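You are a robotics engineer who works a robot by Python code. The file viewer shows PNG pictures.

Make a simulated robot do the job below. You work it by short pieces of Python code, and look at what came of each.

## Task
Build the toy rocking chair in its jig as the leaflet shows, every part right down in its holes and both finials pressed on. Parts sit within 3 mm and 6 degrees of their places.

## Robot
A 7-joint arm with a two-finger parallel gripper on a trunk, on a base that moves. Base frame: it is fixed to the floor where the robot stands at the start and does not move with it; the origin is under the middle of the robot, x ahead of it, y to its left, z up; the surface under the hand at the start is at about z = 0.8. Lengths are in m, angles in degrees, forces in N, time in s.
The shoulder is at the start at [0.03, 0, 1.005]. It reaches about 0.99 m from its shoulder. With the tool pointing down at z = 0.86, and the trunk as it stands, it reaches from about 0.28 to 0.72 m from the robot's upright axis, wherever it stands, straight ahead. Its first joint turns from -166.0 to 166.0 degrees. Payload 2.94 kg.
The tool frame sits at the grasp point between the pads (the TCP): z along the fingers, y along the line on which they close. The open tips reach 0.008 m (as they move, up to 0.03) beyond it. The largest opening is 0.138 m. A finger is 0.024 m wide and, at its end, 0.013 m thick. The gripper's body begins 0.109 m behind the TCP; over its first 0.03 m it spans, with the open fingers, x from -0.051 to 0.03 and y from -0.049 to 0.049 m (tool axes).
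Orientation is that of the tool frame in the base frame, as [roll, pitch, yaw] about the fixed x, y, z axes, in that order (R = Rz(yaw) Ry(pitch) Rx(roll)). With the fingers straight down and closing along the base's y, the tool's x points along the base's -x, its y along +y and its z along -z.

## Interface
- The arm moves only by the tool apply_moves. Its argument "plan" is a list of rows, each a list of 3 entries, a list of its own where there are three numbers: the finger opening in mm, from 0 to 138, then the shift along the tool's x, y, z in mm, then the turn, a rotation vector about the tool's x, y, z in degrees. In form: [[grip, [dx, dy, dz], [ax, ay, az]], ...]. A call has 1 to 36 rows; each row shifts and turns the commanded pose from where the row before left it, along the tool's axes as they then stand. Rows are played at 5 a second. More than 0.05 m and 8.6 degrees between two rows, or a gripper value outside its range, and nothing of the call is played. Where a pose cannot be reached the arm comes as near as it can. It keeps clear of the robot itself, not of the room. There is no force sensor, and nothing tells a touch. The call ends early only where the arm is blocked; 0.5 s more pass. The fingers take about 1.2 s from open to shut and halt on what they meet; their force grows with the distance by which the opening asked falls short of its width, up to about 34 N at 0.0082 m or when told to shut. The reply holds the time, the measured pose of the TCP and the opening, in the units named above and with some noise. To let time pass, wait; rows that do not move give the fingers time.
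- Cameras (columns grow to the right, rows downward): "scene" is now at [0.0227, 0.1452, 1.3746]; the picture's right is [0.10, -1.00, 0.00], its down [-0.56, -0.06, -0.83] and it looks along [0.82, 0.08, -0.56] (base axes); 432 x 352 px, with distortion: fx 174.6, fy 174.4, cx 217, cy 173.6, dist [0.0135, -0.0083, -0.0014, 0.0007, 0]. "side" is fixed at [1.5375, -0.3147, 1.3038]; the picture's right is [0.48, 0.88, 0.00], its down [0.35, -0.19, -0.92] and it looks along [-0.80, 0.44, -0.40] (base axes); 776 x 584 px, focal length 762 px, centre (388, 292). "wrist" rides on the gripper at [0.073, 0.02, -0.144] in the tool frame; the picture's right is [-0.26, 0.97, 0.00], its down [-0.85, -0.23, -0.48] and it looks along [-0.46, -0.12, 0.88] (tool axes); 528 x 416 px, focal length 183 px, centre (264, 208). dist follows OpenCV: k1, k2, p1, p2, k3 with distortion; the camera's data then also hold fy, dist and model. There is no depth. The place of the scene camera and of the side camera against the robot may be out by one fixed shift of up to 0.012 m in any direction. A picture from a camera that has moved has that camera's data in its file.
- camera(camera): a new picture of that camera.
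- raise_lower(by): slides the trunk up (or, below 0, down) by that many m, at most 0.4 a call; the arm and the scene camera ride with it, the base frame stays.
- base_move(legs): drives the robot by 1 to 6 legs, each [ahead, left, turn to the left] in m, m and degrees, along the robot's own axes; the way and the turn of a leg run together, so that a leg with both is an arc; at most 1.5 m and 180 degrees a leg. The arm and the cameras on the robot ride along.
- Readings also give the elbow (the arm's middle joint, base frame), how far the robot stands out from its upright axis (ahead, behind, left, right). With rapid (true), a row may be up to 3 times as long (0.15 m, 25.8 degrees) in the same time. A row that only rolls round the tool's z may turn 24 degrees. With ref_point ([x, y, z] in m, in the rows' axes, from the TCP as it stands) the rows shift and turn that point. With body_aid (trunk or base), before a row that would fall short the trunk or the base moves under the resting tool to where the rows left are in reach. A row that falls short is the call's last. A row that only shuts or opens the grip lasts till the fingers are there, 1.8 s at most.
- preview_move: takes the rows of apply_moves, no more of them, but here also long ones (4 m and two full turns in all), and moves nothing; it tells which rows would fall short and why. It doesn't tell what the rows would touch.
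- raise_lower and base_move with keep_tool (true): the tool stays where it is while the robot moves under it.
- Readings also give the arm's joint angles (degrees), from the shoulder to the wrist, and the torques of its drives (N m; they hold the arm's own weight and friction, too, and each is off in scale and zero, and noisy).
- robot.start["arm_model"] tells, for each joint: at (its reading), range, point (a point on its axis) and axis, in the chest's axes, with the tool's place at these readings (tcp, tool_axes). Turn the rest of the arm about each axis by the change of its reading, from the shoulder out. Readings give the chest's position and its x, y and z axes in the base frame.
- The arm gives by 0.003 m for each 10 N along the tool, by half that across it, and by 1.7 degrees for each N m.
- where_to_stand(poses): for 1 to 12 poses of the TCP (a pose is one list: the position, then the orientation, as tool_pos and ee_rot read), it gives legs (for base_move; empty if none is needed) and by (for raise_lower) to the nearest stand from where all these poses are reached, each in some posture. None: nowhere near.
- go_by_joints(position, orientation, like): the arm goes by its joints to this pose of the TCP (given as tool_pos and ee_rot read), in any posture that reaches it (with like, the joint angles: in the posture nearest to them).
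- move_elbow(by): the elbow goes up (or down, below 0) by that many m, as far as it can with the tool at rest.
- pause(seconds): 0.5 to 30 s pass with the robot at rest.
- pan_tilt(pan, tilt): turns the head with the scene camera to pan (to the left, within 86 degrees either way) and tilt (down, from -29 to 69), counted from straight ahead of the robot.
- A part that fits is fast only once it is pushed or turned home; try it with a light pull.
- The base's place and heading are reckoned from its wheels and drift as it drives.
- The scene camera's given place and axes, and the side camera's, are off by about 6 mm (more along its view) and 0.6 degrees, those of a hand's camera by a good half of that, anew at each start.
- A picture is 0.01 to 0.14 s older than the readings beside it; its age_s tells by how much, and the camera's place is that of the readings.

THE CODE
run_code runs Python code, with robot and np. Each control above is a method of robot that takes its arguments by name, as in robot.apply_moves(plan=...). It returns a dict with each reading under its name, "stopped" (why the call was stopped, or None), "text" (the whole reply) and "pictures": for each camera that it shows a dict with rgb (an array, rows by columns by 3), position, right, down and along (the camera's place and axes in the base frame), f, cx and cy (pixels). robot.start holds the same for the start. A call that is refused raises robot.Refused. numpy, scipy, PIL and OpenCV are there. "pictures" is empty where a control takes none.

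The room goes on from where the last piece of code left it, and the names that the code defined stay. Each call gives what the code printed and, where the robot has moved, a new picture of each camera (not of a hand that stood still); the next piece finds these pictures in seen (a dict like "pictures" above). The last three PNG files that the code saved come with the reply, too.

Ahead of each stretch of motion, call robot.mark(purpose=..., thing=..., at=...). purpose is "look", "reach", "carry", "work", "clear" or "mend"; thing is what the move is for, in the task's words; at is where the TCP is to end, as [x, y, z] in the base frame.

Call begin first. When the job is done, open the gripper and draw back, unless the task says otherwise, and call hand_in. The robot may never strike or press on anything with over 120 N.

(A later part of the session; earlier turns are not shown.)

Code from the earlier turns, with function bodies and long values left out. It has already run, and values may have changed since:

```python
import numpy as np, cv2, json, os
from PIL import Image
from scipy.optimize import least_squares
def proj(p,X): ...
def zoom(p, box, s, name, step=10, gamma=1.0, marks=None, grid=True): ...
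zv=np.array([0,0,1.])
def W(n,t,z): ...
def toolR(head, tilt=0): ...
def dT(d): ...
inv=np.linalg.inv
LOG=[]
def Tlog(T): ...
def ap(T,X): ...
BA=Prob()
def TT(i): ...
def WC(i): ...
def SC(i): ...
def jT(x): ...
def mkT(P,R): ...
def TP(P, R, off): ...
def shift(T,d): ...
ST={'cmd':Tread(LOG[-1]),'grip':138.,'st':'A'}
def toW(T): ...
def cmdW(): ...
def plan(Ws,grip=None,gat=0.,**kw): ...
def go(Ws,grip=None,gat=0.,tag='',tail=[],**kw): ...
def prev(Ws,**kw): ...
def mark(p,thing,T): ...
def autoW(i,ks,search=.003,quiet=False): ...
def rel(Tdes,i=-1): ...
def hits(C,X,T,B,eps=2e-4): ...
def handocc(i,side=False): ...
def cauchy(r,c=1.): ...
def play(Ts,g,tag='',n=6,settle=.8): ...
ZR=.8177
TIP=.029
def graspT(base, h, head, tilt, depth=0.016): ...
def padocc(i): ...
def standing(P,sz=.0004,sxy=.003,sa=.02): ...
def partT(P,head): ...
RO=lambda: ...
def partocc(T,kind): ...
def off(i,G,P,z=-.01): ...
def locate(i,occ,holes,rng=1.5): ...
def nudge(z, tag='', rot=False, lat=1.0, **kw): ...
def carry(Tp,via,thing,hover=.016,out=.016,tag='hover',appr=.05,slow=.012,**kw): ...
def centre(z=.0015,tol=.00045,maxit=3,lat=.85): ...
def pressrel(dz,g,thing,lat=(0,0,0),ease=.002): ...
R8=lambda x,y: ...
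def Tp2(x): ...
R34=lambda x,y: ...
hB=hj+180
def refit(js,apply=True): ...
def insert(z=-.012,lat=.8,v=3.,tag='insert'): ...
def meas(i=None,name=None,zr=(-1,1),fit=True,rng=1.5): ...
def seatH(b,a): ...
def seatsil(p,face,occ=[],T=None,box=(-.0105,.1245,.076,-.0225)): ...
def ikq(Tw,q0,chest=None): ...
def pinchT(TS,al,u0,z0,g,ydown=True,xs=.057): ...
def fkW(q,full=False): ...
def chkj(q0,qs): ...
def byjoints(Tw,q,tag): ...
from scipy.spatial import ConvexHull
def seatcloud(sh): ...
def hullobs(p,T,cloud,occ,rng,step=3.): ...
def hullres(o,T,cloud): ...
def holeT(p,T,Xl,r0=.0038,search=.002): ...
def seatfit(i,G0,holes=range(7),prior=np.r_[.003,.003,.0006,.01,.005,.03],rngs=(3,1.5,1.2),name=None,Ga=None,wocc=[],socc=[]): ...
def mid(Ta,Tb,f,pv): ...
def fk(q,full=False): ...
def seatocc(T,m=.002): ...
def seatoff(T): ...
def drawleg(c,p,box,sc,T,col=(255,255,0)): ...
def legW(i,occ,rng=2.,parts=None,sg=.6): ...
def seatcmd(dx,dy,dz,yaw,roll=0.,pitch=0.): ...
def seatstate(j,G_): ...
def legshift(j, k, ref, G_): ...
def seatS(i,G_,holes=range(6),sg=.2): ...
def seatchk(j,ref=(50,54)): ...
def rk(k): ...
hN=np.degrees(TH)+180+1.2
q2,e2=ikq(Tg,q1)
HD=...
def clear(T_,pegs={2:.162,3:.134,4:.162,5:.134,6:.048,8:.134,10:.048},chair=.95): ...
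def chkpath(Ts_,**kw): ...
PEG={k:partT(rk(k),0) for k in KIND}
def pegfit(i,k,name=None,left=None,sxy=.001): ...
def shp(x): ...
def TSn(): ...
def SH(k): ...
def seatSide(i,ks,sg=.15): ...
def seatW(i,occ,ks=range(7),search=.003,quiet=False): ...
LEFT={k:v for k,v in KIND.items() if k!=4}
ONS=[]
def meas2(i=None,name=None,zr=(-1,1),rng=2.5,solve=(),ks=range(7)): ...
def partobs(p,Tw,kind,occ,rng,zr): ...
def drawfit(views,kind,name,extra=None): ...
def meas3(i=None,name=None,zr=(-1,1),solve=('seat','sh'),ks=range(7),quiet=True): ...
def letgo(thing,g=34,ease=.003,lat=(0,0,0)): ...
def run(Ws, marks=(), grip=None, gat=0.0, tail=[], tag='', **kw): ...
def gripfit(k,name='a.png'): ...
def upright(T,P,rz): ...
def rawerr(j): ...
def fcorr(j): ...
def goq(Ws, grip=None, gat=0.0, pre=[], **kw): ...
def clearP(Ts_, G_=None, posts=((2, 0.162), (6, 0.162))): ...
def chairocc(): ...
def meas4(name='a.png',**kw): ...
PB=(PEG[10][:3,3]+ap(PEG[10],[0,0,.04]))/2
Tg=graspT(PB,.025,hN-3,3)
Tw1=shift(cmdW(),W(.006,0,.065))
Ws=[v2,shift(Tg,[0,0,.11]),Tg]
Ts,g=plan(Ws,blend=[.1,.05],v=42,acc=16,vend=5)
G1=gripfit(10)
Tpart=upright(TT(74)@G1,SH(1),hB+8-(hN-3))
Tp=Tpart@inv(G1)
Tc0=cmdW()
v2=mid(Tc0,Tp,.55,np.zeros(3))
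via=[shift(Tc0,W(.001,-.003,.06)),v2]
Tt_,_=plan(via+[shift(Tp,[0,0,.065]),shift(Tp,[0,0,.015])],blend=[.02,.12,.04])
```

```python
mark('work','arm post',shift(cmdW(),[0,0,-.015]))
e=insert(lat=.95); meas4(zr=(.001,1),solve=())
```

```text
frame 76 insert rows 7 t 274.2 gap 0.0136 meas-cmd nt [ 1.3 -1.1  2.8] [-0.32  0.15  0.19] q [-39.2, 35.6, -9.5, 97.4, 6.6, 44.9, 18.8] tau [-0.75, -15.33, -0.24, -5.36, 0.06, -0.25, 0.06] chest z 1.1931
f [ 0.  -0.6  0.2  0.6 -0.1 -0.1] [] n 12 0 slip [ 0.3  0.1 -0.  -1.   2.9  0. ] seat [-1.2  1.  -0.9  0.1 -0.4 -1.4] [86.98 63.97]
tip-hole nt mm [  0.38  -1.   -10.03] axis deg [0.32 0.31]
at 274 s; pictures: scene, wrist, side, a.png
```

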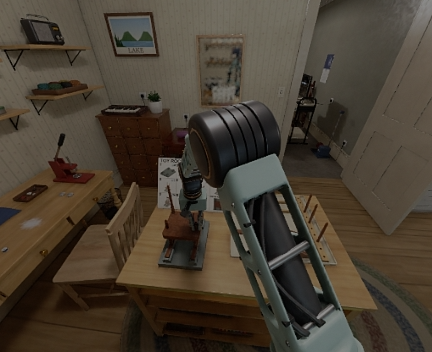

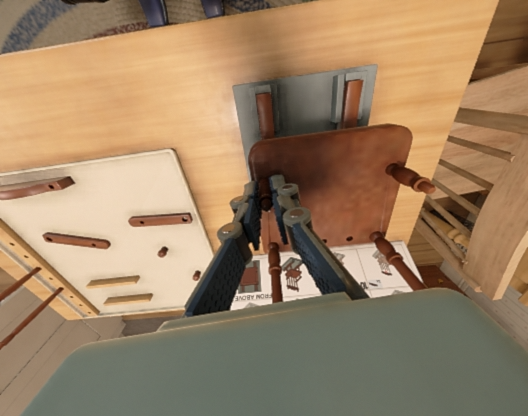

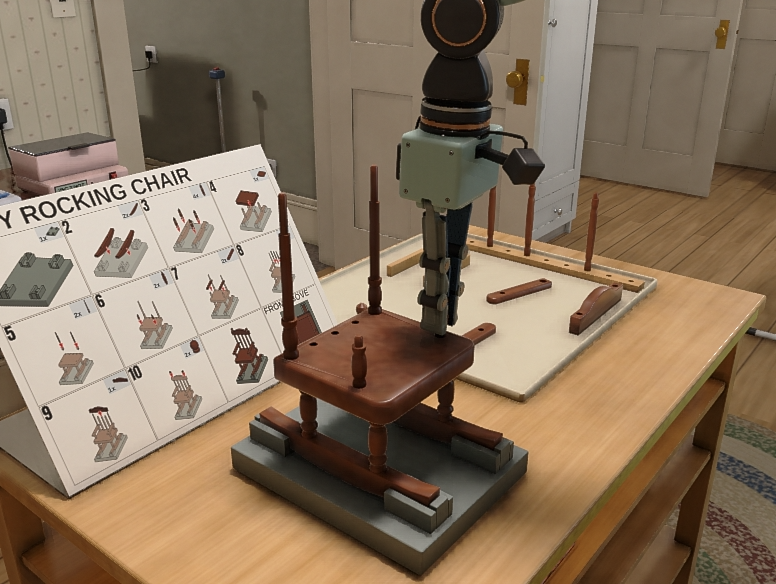

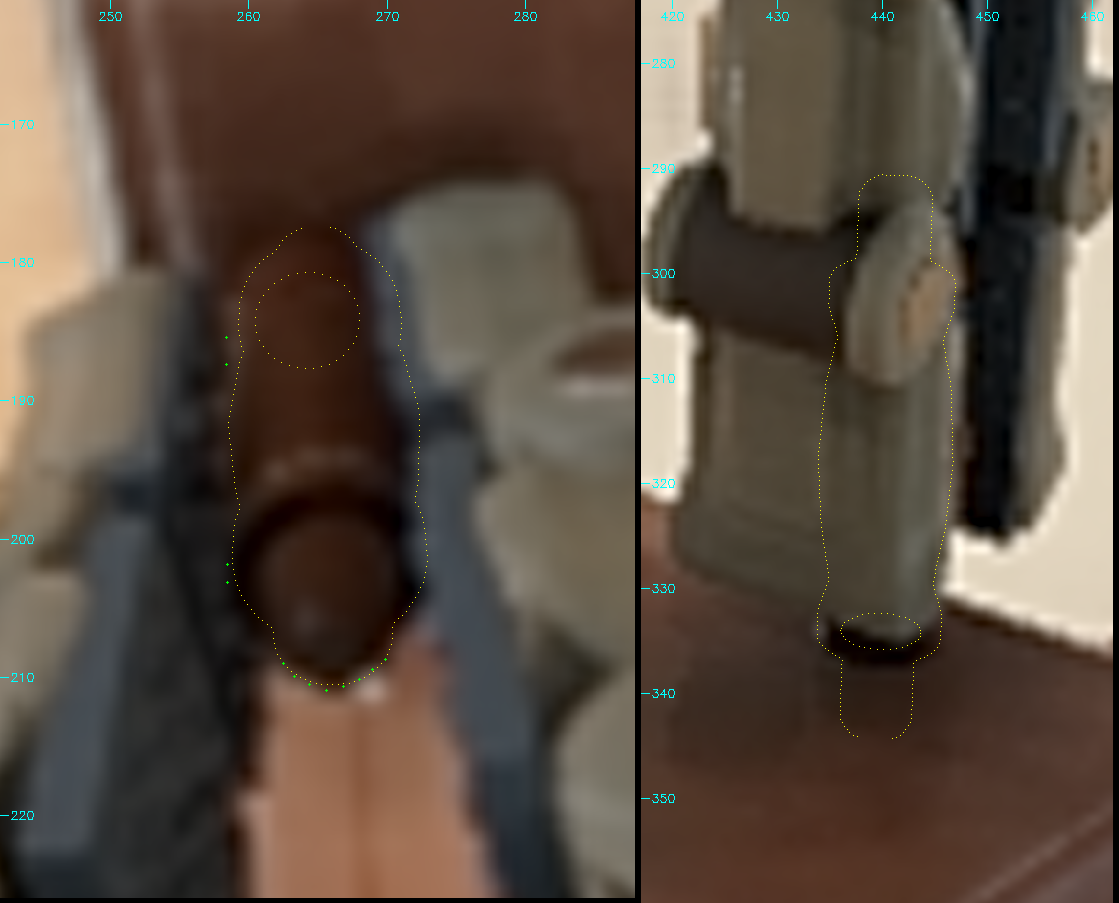

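```python
a=zoom(WC(70),(320,85,490,145),10,None,gamma=.75); b=zoom(WC(74),(335,222,455,258),14,None,gamma=.75); c=zoom(WC(66),(0,95,175,170),9.7,None,gamma=.75)
Wd=max(x.shape[1] for x in (a,b,c)); Image.fromarray(np.vstack([np.pad(x,((0,4),(0,Wd-x.shape[1]),(0,0))) for x in (a,b,c)])).save('a.png')
zoom(SC(59),(425,270,625,365),9,'b.png',gamma=.75);
```

```text
at 274 s; pictures: a.png, b.png
```

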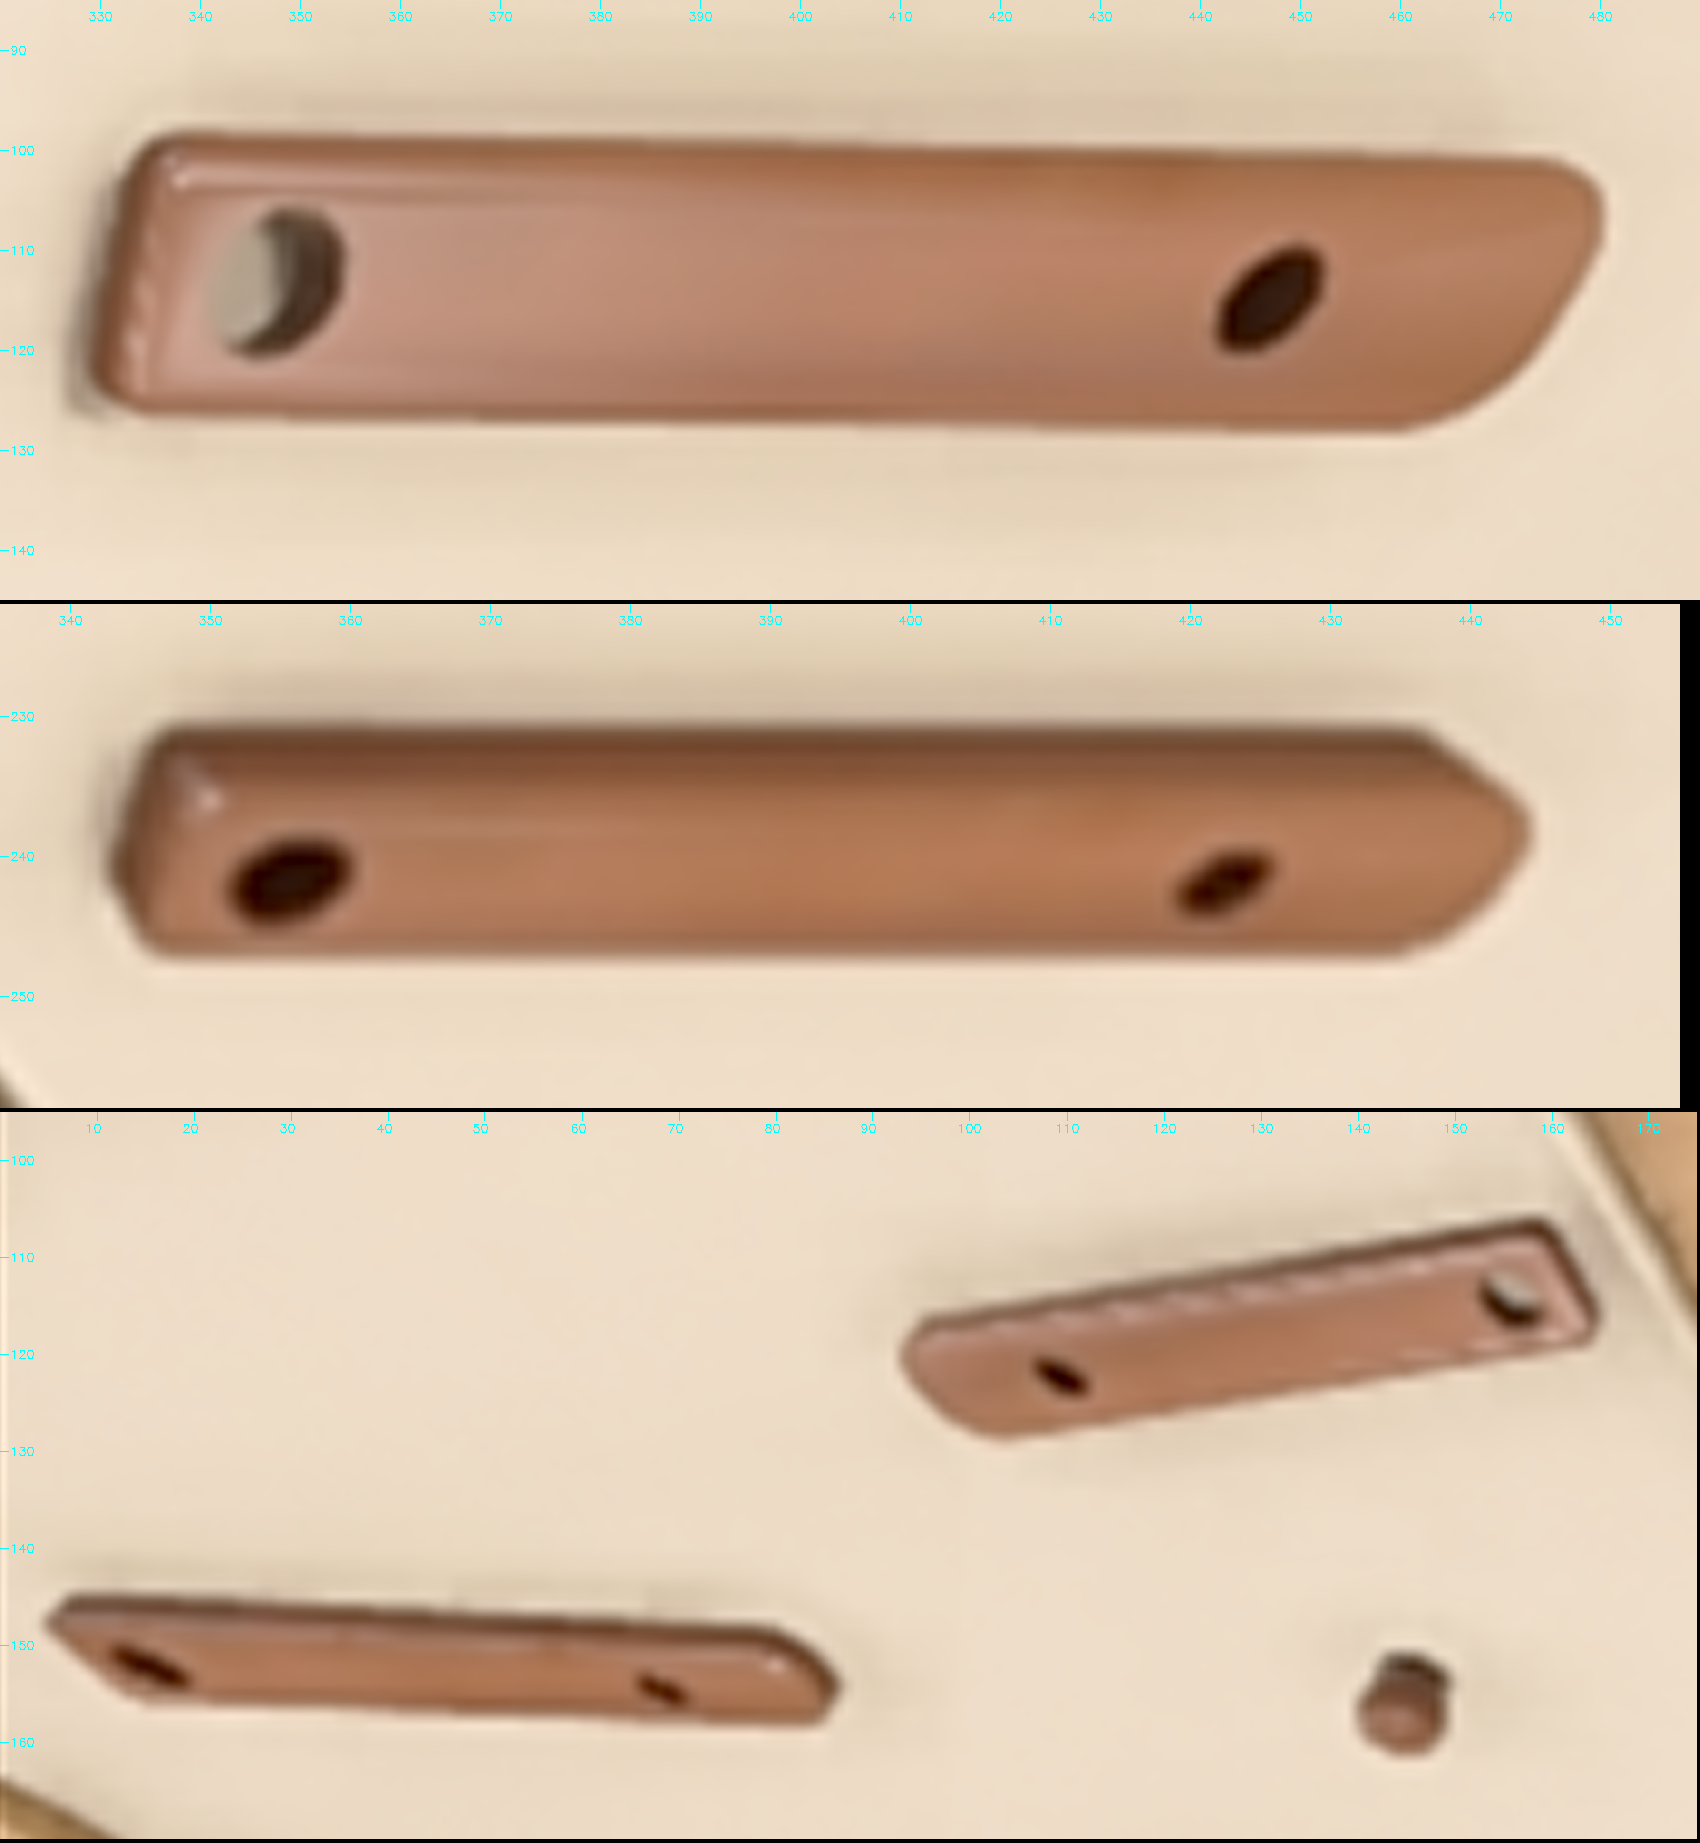

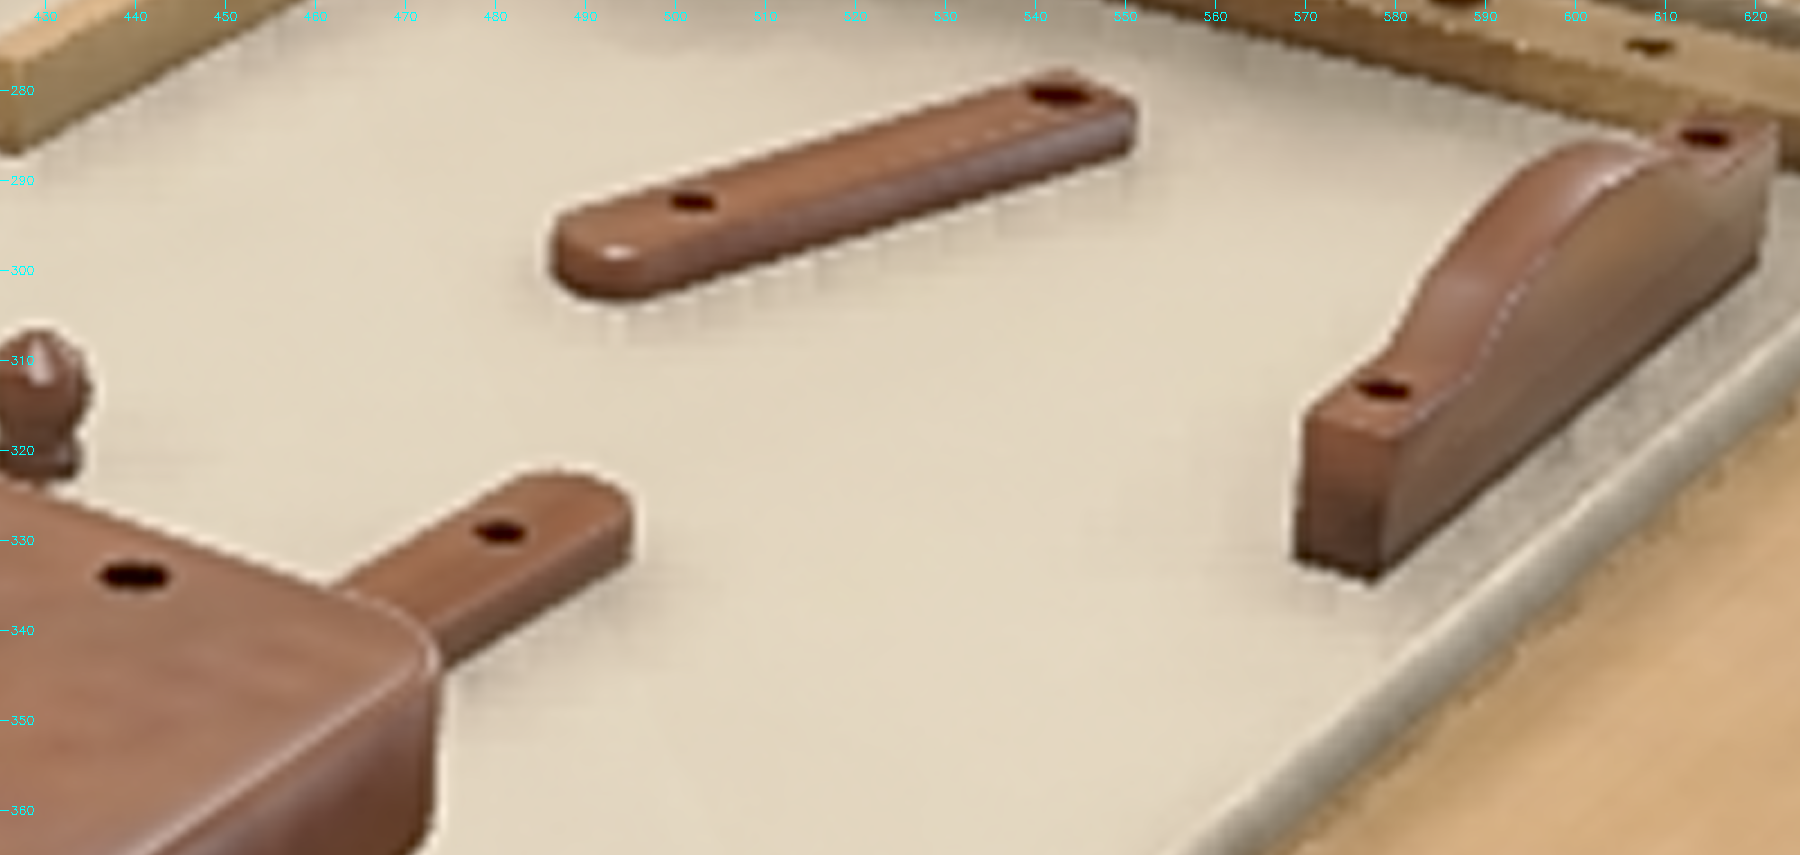

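```python
def barcloud(x0,x1,w,th,r0,r1,c=.0012):
    pts=[]; a_=np.linspace(0,np.pi/2,6)
    for xe,sx,r in ((x1,1,r1),(x0,-1,r0)):
        for sy in (1,-1):
            for ins,dz in ((0,c),(c*.3,c*.3),(c,0)):
                for z in (-dz,-th+dz):
                    pts.append(np.stack([xe-sx*r+sx*(r-ins)*np.cos(a_),sy*(w/2-r+(r-ins)*np.sin(a_)),z+0*a_],-1))
    return np.vstack(pts)
def frameR(b,s):
    x=s-b; x[2]=0; x/=np.linalg.norm(x); return mkT(b,np.array([x,np.cross(zv,x),zv]).T)
TR={1:frameR(BA.v['a1b'].copy(),BA.v['a1s'].copy()),2:frameR(BA.v['a2b'].copy(),BA.v['a2s'].copy())}
ash=np.array([-.011,.106,.020,.0105,.003,.008])
# locate wrist frames on tray holes first
for jj in (69,70,74):
    autoW(jj,['a1s']+(['c_a','c_b','a1b'] if jj==74 else []),search=.002); BA.solve(['f%d'%jj])
views={1:[WC(69),WC(70),WC(74),SC(59),WC(59)],2:[WC(66),WC(68),WC(76),SC(48)]}
for k in (1,2):
    T_=TR[k]
    for rng in (3,1.5,1.2):
        cl=barcloud(*ash); O_=[hullobs(p,T_,cl,[],rng,2) for p in views[k]]
        Hs=[(p,X,holeT(p,T_,X,r0=r0,search=.002)) for p in views[k] for X,r0 in ((np.array([.087,0,0]),.0039),(np.zeros(3),.0057))]; Hs=[(p,X,h) for p,X,h in Hs if h and h['rms']<.2 and h['n']>=30]
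        def f(x):
            Tn=T_@dT(np.r_[x[:3],0,0,x[3]]); s_=ash+x[4:10]; cl=barcloud(*s_)
            return np.concatenate([cauchy(hullres(o,Tn,cl)+.15,.4)/.8 for o in O_]+[cauchy(proj(p,ap(Tn,X))-h['uv'],.4)/.25 for p,X,h in Hs]+[x[4:10]/(.003 if k==1 else 1e-5),[x[2]/.0005]])
        s=least_squares(f,np.zeros(10),x_scale=1e-3); T_=T_@dT(np.r_[s.x[:3],0,0,s.x[3]]); ash=ash+s.x[4:10]
    print(k,(Tlog(inv(TR[k])@T_)*1000).round(1),(ash*1000).round(1),[(round(X[0]*1000),round(h['r']*2000,1),((h['X']-X)*1000).round(1)[:2].tolist()) for p,X,h in Hs]); TR[k]=T_
    if k==1:
        c=zoom(WC(70),(320,85,490,145),10,None,gamma=.75,marks=O_[1]['uv']); u=proj(WC(70),ap(T_,barcloud(*ash))); cv2.polylines(c,[((u[ConvexHull(u).vertices]-[320,85])*10*16).astype(np.int32)],True,(255,255,0),1,cv2.LINE_AA,4)
        a_=np.linspace(0,2*np.pi,60)
        for X,r0 in (((.087,0,0),.0039),((0,0,0),.0057)):
            for q_ in proj(WC(70),ap(T_,np.array(X)+np.stack([np.cos(a_),np.sin(a_),0*a_],-1)*r0)): cv2.circle(c,tuple(int(v) for v in (q_-[320,85])*10),1,(255,255,0),-1)
        Image.fromarray(c).save('a.png')
print(TR[1][2,3],TR[2][2,3])
```

```text
69 a1s [ 0. -0.] d 7.9 rms 0.05 36
70 a1s [0.1 0.2] d 8.1 rms 0.04 36
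74 a1s [0.6 0.9] d 7.4 rms 0.07 36
74 c_a [-0.1  1.1] d 8.0 rms 0.07 36
74 c_b [0.1 0.2] d 8.0 rms 0.04 36
74 a1b [1.1 0.6] d 9.6 rms 0.12 36
1 [ 0.1  0.1 -0.6  0.   0.  -0.3] [-12.4 110.4  21.4   9.9   4.2   5.7] [(87, np.float64(7.9), [0.0, -0.1]), (0, np.float64(11.0), [0.5, 0.0]), (87, np.float64(8.1), [0.1, -0.1]), (0, np.float64(11.1), [0.1, -0.1]), (87, np.float64(7.5), [0.3, -0.5]), (0, np.float64(10.4), [-0.1, -0.5]), (87, np.float64(8.3), [-1.2, -0.6]), (87, np.float64(7.5), [0.3, -0.3])]
2 [ 0.3  0.1 -0.7  0.   0.  -1.1] [-12.4 110.4  21.4   9.9   4.2   5.7] [(87, np.float64(7.3), [0.1, 0.1]), (0, np.float64(10.7), [-0.0, -0.0]), (87, np.float64(7.3), [-0.2, 0.3]), (0, np.float64(10.6), [0.0, 0.4]), (87, np.float64(7.2), [-1.1, -0.5]), (0, np.float64(10.2), [-1.1, -0.0]), (87, np.float64(7.8), [0.5, 0.4]), (0, np.float64(10.5), [0.4, 0.4])]
0.8159894126493127 0.8157067571109111
at 274 s; pictures: a.png
```

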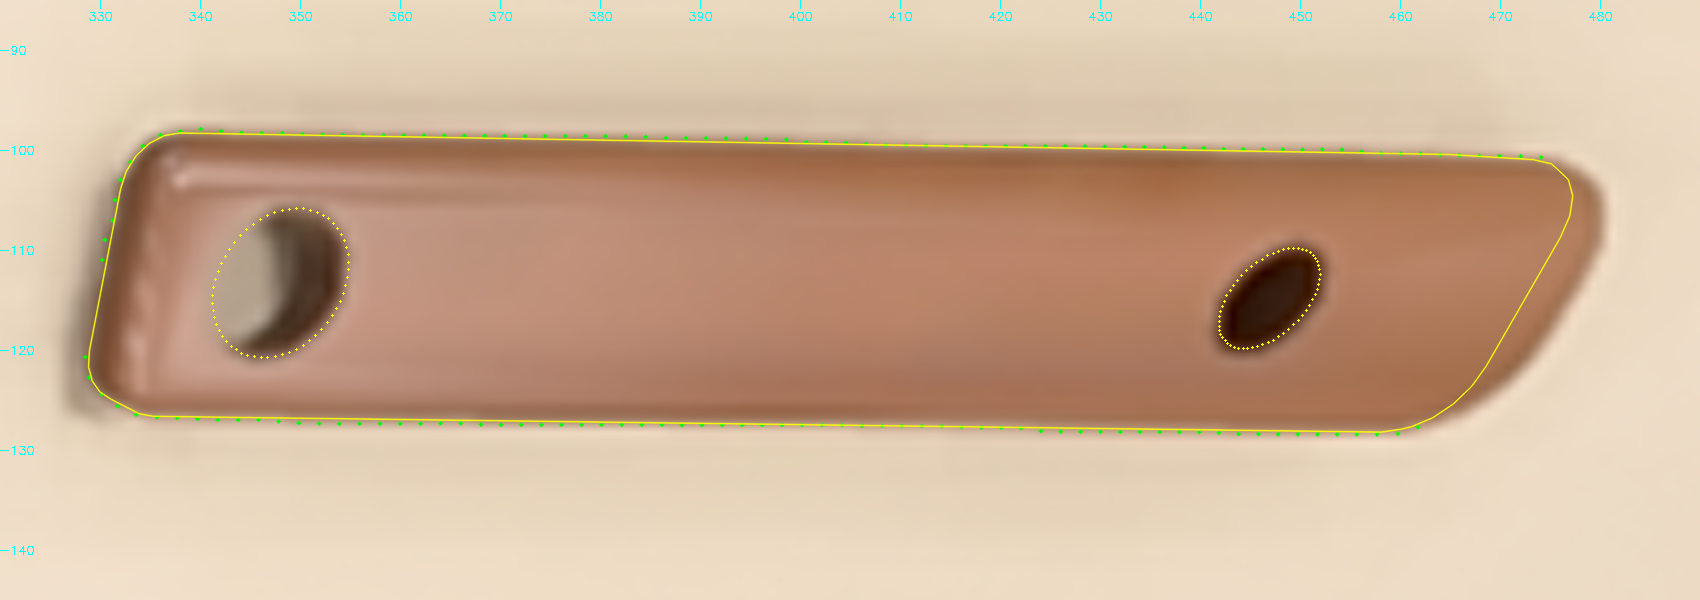

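```python
ash[1]=.113; ash[5]=.009; T_=TR[1]
for rng in (3,1.5,1.2):
    cl=barcloud(*ash); O_=[hullobs(p,T_,cl,[],rng,2) for p in views[1]]
    s=least_squares(lambda x:np.concatenate([cauchy(hullres(o,T_,barcloud(*(ash+x)))+.15,.4)/.8 for o in O_]+[x/.003]),np.zeros(6),x_scale=1e-3); ash=ash+s.x
print((ash*1000).round(1)); RESTC=barcloud(*ash)
ONS.append((partT(SH(1),0),'arm'))
def restgrasp(T_,xg=.050,tilt=5,zt=-.008):
    head=np.degrees(np.arctan2(-T_[1,0],-T_[0,0])); return TP(ap(T_,[xg,0,zt]),toolR(head,tilt),[0,0,TIP])
Tg=restgrasp(TR[2],zt=-.0074); print(ikq(Tg,np.array(ST['r']['joint angles']))[0].round(0))
letgo('arm post',g=42,ease=.002); Tw1=shift(cmdW(),W(.006,0,.06)); goq([Tw1],v=30,acc=10,vend=24)
v2=mid(Tw1,Tg,.5,np.zeros(3)); v2[:3,3]=W(.89,-.14,1.02)
Ws=[v2,shift(Tg,[0,0,.1]),shift(Tg,[0,0,.035])]
Ts,g=plan(Ws,blend=[.08,.04],v=36,w=8,acc=14,vend=10); print(clearP([toW(T_) for T_ in Ts]),chkpath([toW(T_) for T_ in Ts],pegs={3:.134,5:.134,8:.134}))
```

```text
[-12.4 114.5  21.4   9.9   4.3   9.2]
[  3.  57.   9.  86.  -4.  37. -82.]
0.064 {'rack': 0.231, 'leaf': 0.135, 'chair': 0.055, 'z': 0.841}
at 276 s; pictures: scene, wrist, side
```

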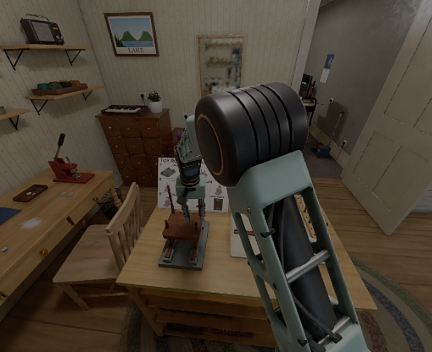

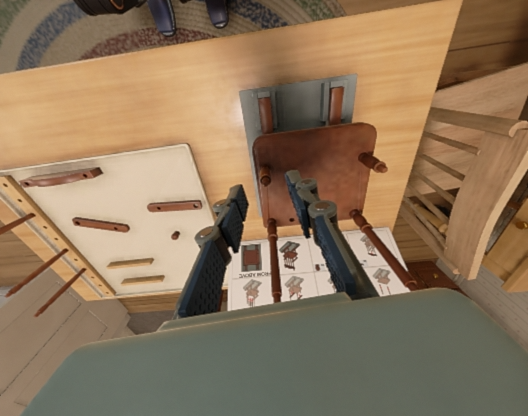

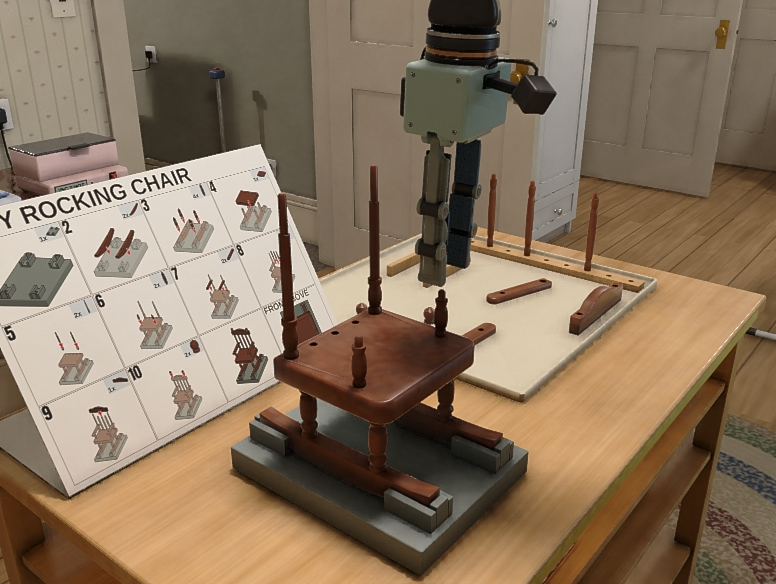

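```python
mark('reach','arm rest',Tg)
e=play(Ts,g,'pre rest2'); i=len(LOG)-1
def restobs(p,Tw,occ,rng,holes=((.087,.004),(0,.0055))):
    o=hullobs(p,Tw,RESTC,occ,rng,2); Hs=[]; a_=np.linspace(0,2*np.pi,12,endpoint=False)
    for x_,r0 in holes:
        X=np.array([x_,0,0]); ring=ap(Tw,X+np.stack([np.cos(a_),np.sin(a_),0*a_],-1)*(r0+.001))
        if any(hits(p['position'],ring,*o_).any() for o_ in occ): continue
        h=holeT(p,Tw,X,r0=r0,search=.0015 if rng>2 else .0005)
        if h and h['rms']<.2 and h['n']>=32: Hs.append((X,h['uv']))
    return o,Hs
def restfit(p,Tw,occ,name=None):
    T_=Tw.copy()
    for rng in (3,1.5,1.2):
        o,Hs=restobs(p,T_,occ,rng)
        def f(x):
            Tn=T_@dT(np.r_[x[:3],0,0,x[3]]); return np.concatenate([cauchy(hullres(o,Tn,RESTC)+.15,.4)/.8]+[cauchy(proj(p,ap(Tn,X))-u,.4)/.25 for X,u in Hs]+[[x[2]/.0004]])
        s=least_squares(f,np.zeros(4),x_scale=1e-3); T_=T_@dT(np.r_[s.x[:3],0,0,s.x[3]])
    print('restfit',len(o['a']),[X[0] for X,u in Hs],(Tlog(inv(Tw)@T_)*1000).round(1))
    if name: drawrest([(p,T_,o['uv'])],name)
    return T_
def drawrest(views,name,extra=None):
    ims=[]; a_=np.linspace(0,2*np.pi,50)
    for p,T_,uv in views:
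        u=proj(p,ap(T_,RESTC)); lo=u.min(0)-22; hi=u.max(0)+22; sc=min(14,1000/(hi[1]-lo[1]),1100/(hi[0]-lo[0])); box=np.array([int(v) for v in (*lo,*hi)])
        c=zoom(p,box,sc,None,gamma=.7,marks=uv); cv2.polylines(c,[((u[ConvexHull(u).vertices]-box[:2])*sc*16).astype(np.int32)],True,(255,255,0),1,cv2.LINE_AA,4)
        pts=[ap(T_,np.array(X)+np.stack([np.cos(a_),np.sin(a_),0*a_],-1)*r0) for X,r0 in (((.087,0,0),.004),((0,0,0),.0055))]
        for q_ in proj(p,np.vstack(pts)): cv2.circle(c,tuple(int(v) for v in (q_-box[:2])*sc),0,(255,255,0),-1)
        if extra is not None:
            for q_ in extra(p): cv2.circle(c,tuple(int(v) for v in (q_-box[:2])*sc),0,(0,255,255),-1)
        ims.append(c)
    Hm=max(c.shape[0] for c in ims); Image.fromarray(np.hstack([np.pad(c,((0,Hm-c.shape[0]),(0,6),(0,0))) for c in ims])).save(name)
Trw=restfit(WC(i),TR[2],[handocc(i)],'a.png')
```

```text
frame 77 pre rest2 rows 15 t 280.6 gap 0.0421 meas-cmd nt [ 2.1 -0.1  1.3] [-0.07  0.09  0.1 ] q [2.4, 52.3, 7.6, 87.5, -1.6, 39.9, -83.8] tau [-0.6, -20.49, 1.73, -5.33, -0.01, -0.05, 0.05] chest z 1.1929
restfit 110 [np.float64(0.087), np.int64(0)] [-1.3 -1.6  0.3  0.   0.   2.5]
at 281 s; pictures: scene, wrist, side, a.png
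```

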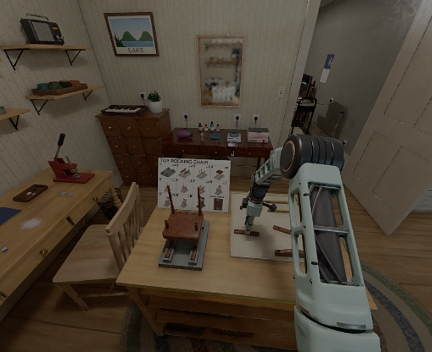

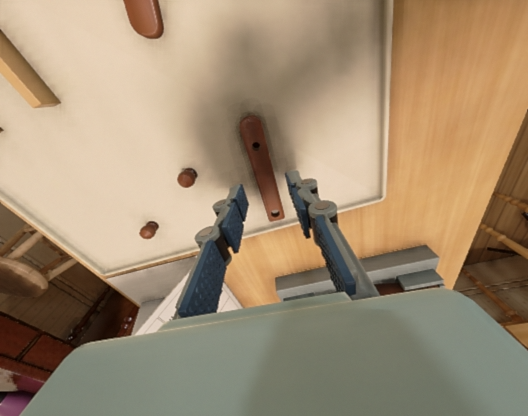

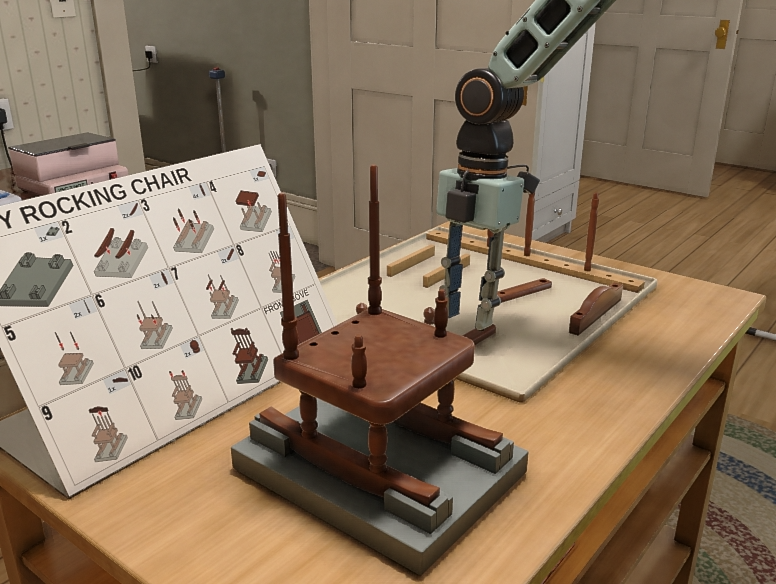

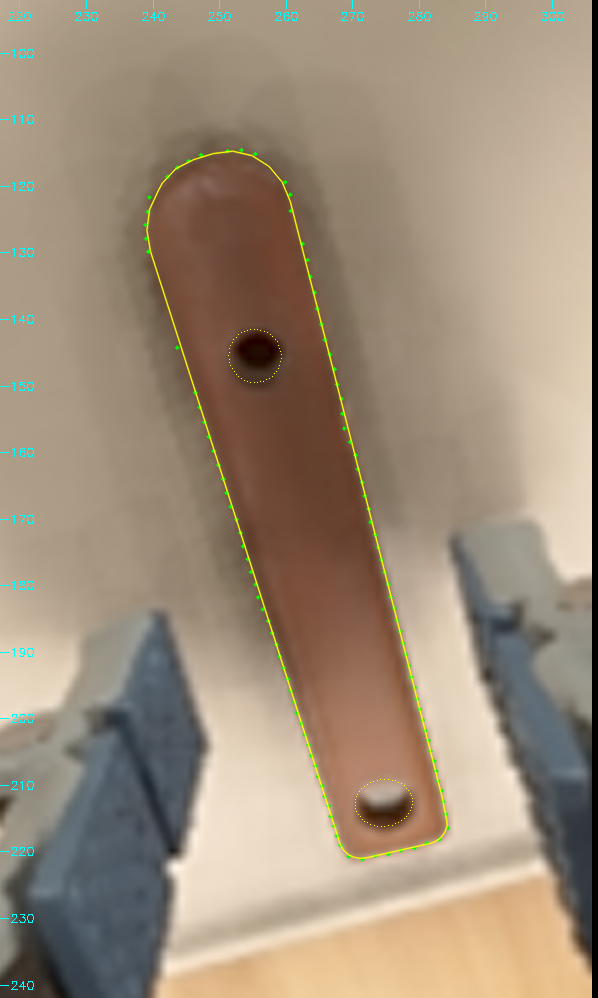

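```python
Tg=restgrasp(Trw,zt=-.0074); Tgc=rel(Tg,77); Tgc[2,3]=Tg[2,3]-.0005
e=go([Tgc],v=12,acc=7,vend=4,tail=[42,0],tag='grip rest2'); i=len(LOG)-1
Tr2=restfit(WC(i),Trw,[padocc(i)],'a.png'); GR=inv(TT(i))@Tr2; print((GR[:3,3]*1000).round(1),GR[:3,:3].round(3))
```

```text
frame 78 grip rest2 rows 8 t 283.5 gap 0.0221 meas-cmd nt [-0.  -0.9  1.2] [-0.08  0.19  0.04] q [2.1, 56.7, 7.4, 85.8, -2.1, 37.3, -83.5] tau [-0.5, -20.82, 1.96, -5.09, 0.03, -0.07, 0.08] chest z 1.1929
restfit 67 [np.float64(0.087)] [-0.4  2.4 -0.   0.   0.   0.5]
[-49.7  -0.2  26.7] [[ 0.996 -0.002 -0.088]
 [-0.002 -1.    -0.002]
 [-0.088  0.002 -0.996]]
at 284 s; pictures: scene, wrist, side, a.png
```

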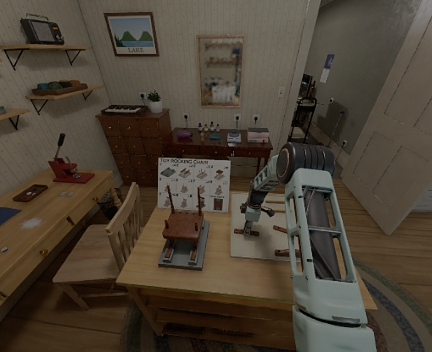

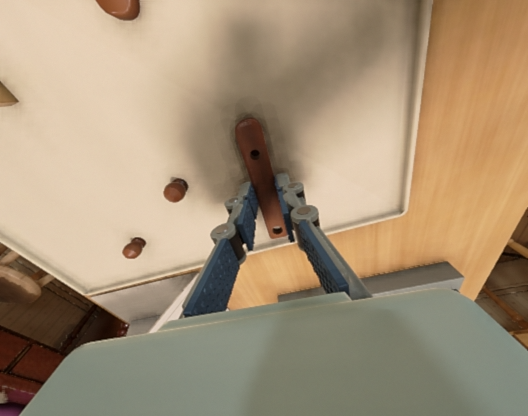

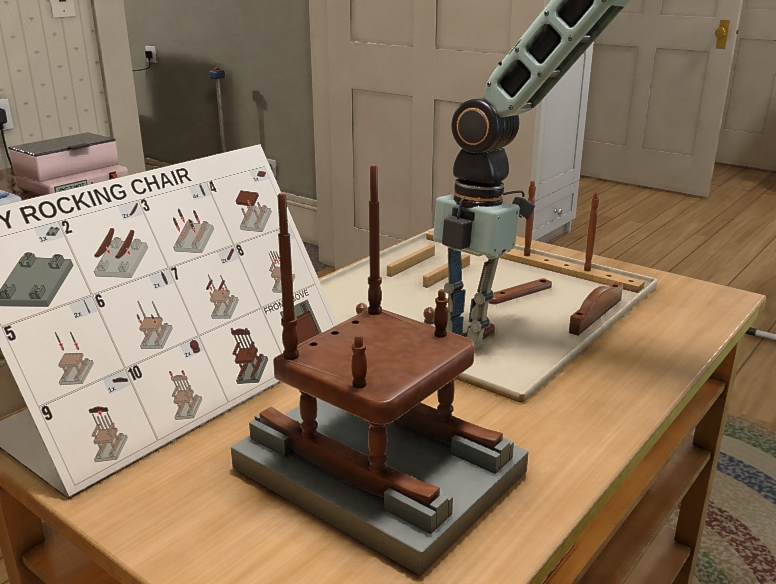

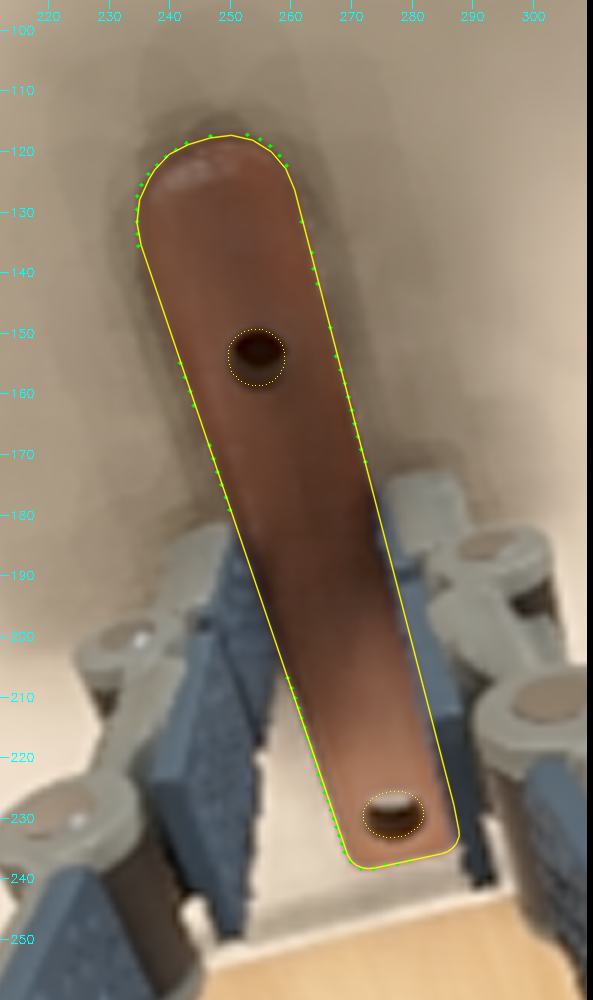

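```python
def restT(side,h): # pose of the rest with its underside h above the seat
    b,s_=(SH(2),SH(0)) if side<0 else (SH(6),SH(1)); return frameR(b+[0,0,h+.010],s_.copy())
def clearX(Ts_,X,posts=((2,.162),(6,.162),(0,.048),(1,.048))):
    out=[]
    for T_ in Ts_:
        P_=ap(T_,X); out.append(min(np.min(np.hypot(np.linalg.norm(P_[:,:2]-SH(k)[:2],axis=1),np.maximum(0,P_[:,2]-SH(k)[2]-h))) for k,h in posts))
    return np.round(out,3)
RP=np.array([(x,y,z) for x in np.linspace(-.012,.114,14) for y in (-.011,0,.011) for z in (0,-.01)])
Tp=restT(-1,.162)@inv(GR); print(ikq(Tp,np.array(ST['r']['joint angles']))[0].round(0))
Tc0=cmdW(); v1=shift(Tc0,[0,0,.08]); v2=mid(Tc0,Tp,.6,np.zeros(3)); v2[:3,3]=W(.845,-.17,1.185); via=[v1,v2]
Tt_,_=plan(via+[shift(Tp,[0,0,.036]),shift(Tp,[0,0,.006])],blend=[.04,.09,.03]); print(clearX([toW(T_) for T_ in Tt_],np.vstack([HD,ap(GR,RP)]))); prev(via+[shift(Tp,[0,0,.036]),shift(Tp,[0,0,.006])],blend=[.04,.09,.03])
```

```text
[-43.  41.  -3.  59.  -1.  76.  41.]
[0.162 0.162 0.161 0.154 0.142 0.131 0.12  0.11  0.101 0.089 0.075 0.062 0.049 0.041 0.043 0.051 0.042 0.03  0.014 0.006]
20 every row is in reach
at 284 s; pictures: scene, wrist, side
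```

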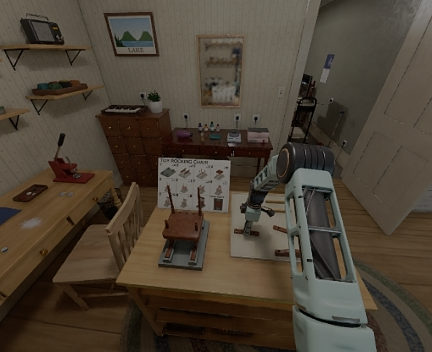

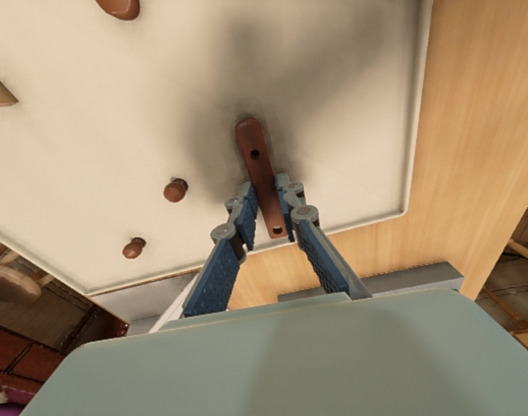

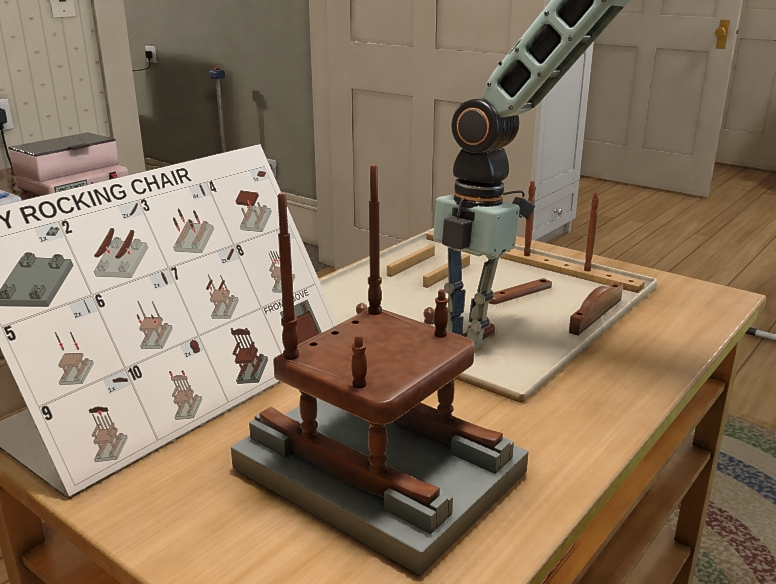

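```python
BIAS=W(.0005,0,.0003)
e=carry(Tp,via,'arm rest',hover=.006,out=0,appr=.03,slow=.008,blend=[.04,.09,.025],acc=12)
i=len(LOG)-1
zoom(SC(i),(255,130,420,260),8,'a.png',gamma=.75); zoom(WC(i),(215,100,315,260),7,'b.png',gamma=.7);
```

```text
frame 79 hover rows 24 t 289.4 gap 0.0221 meas-cmd nt [ 0.3 -0.   0. ] [-0.26 -0.12  0.23] q [-43.7, 41.1, -4.7, 58.8, 0.0, 76.4, 39.8] tau [-0.71, -20.67, -0.28, -8.02, -0.11, -0.16, 0.01] chest z 1.1938
at 289 s; pictures: scene, wrist, side, a.png, b.png
```

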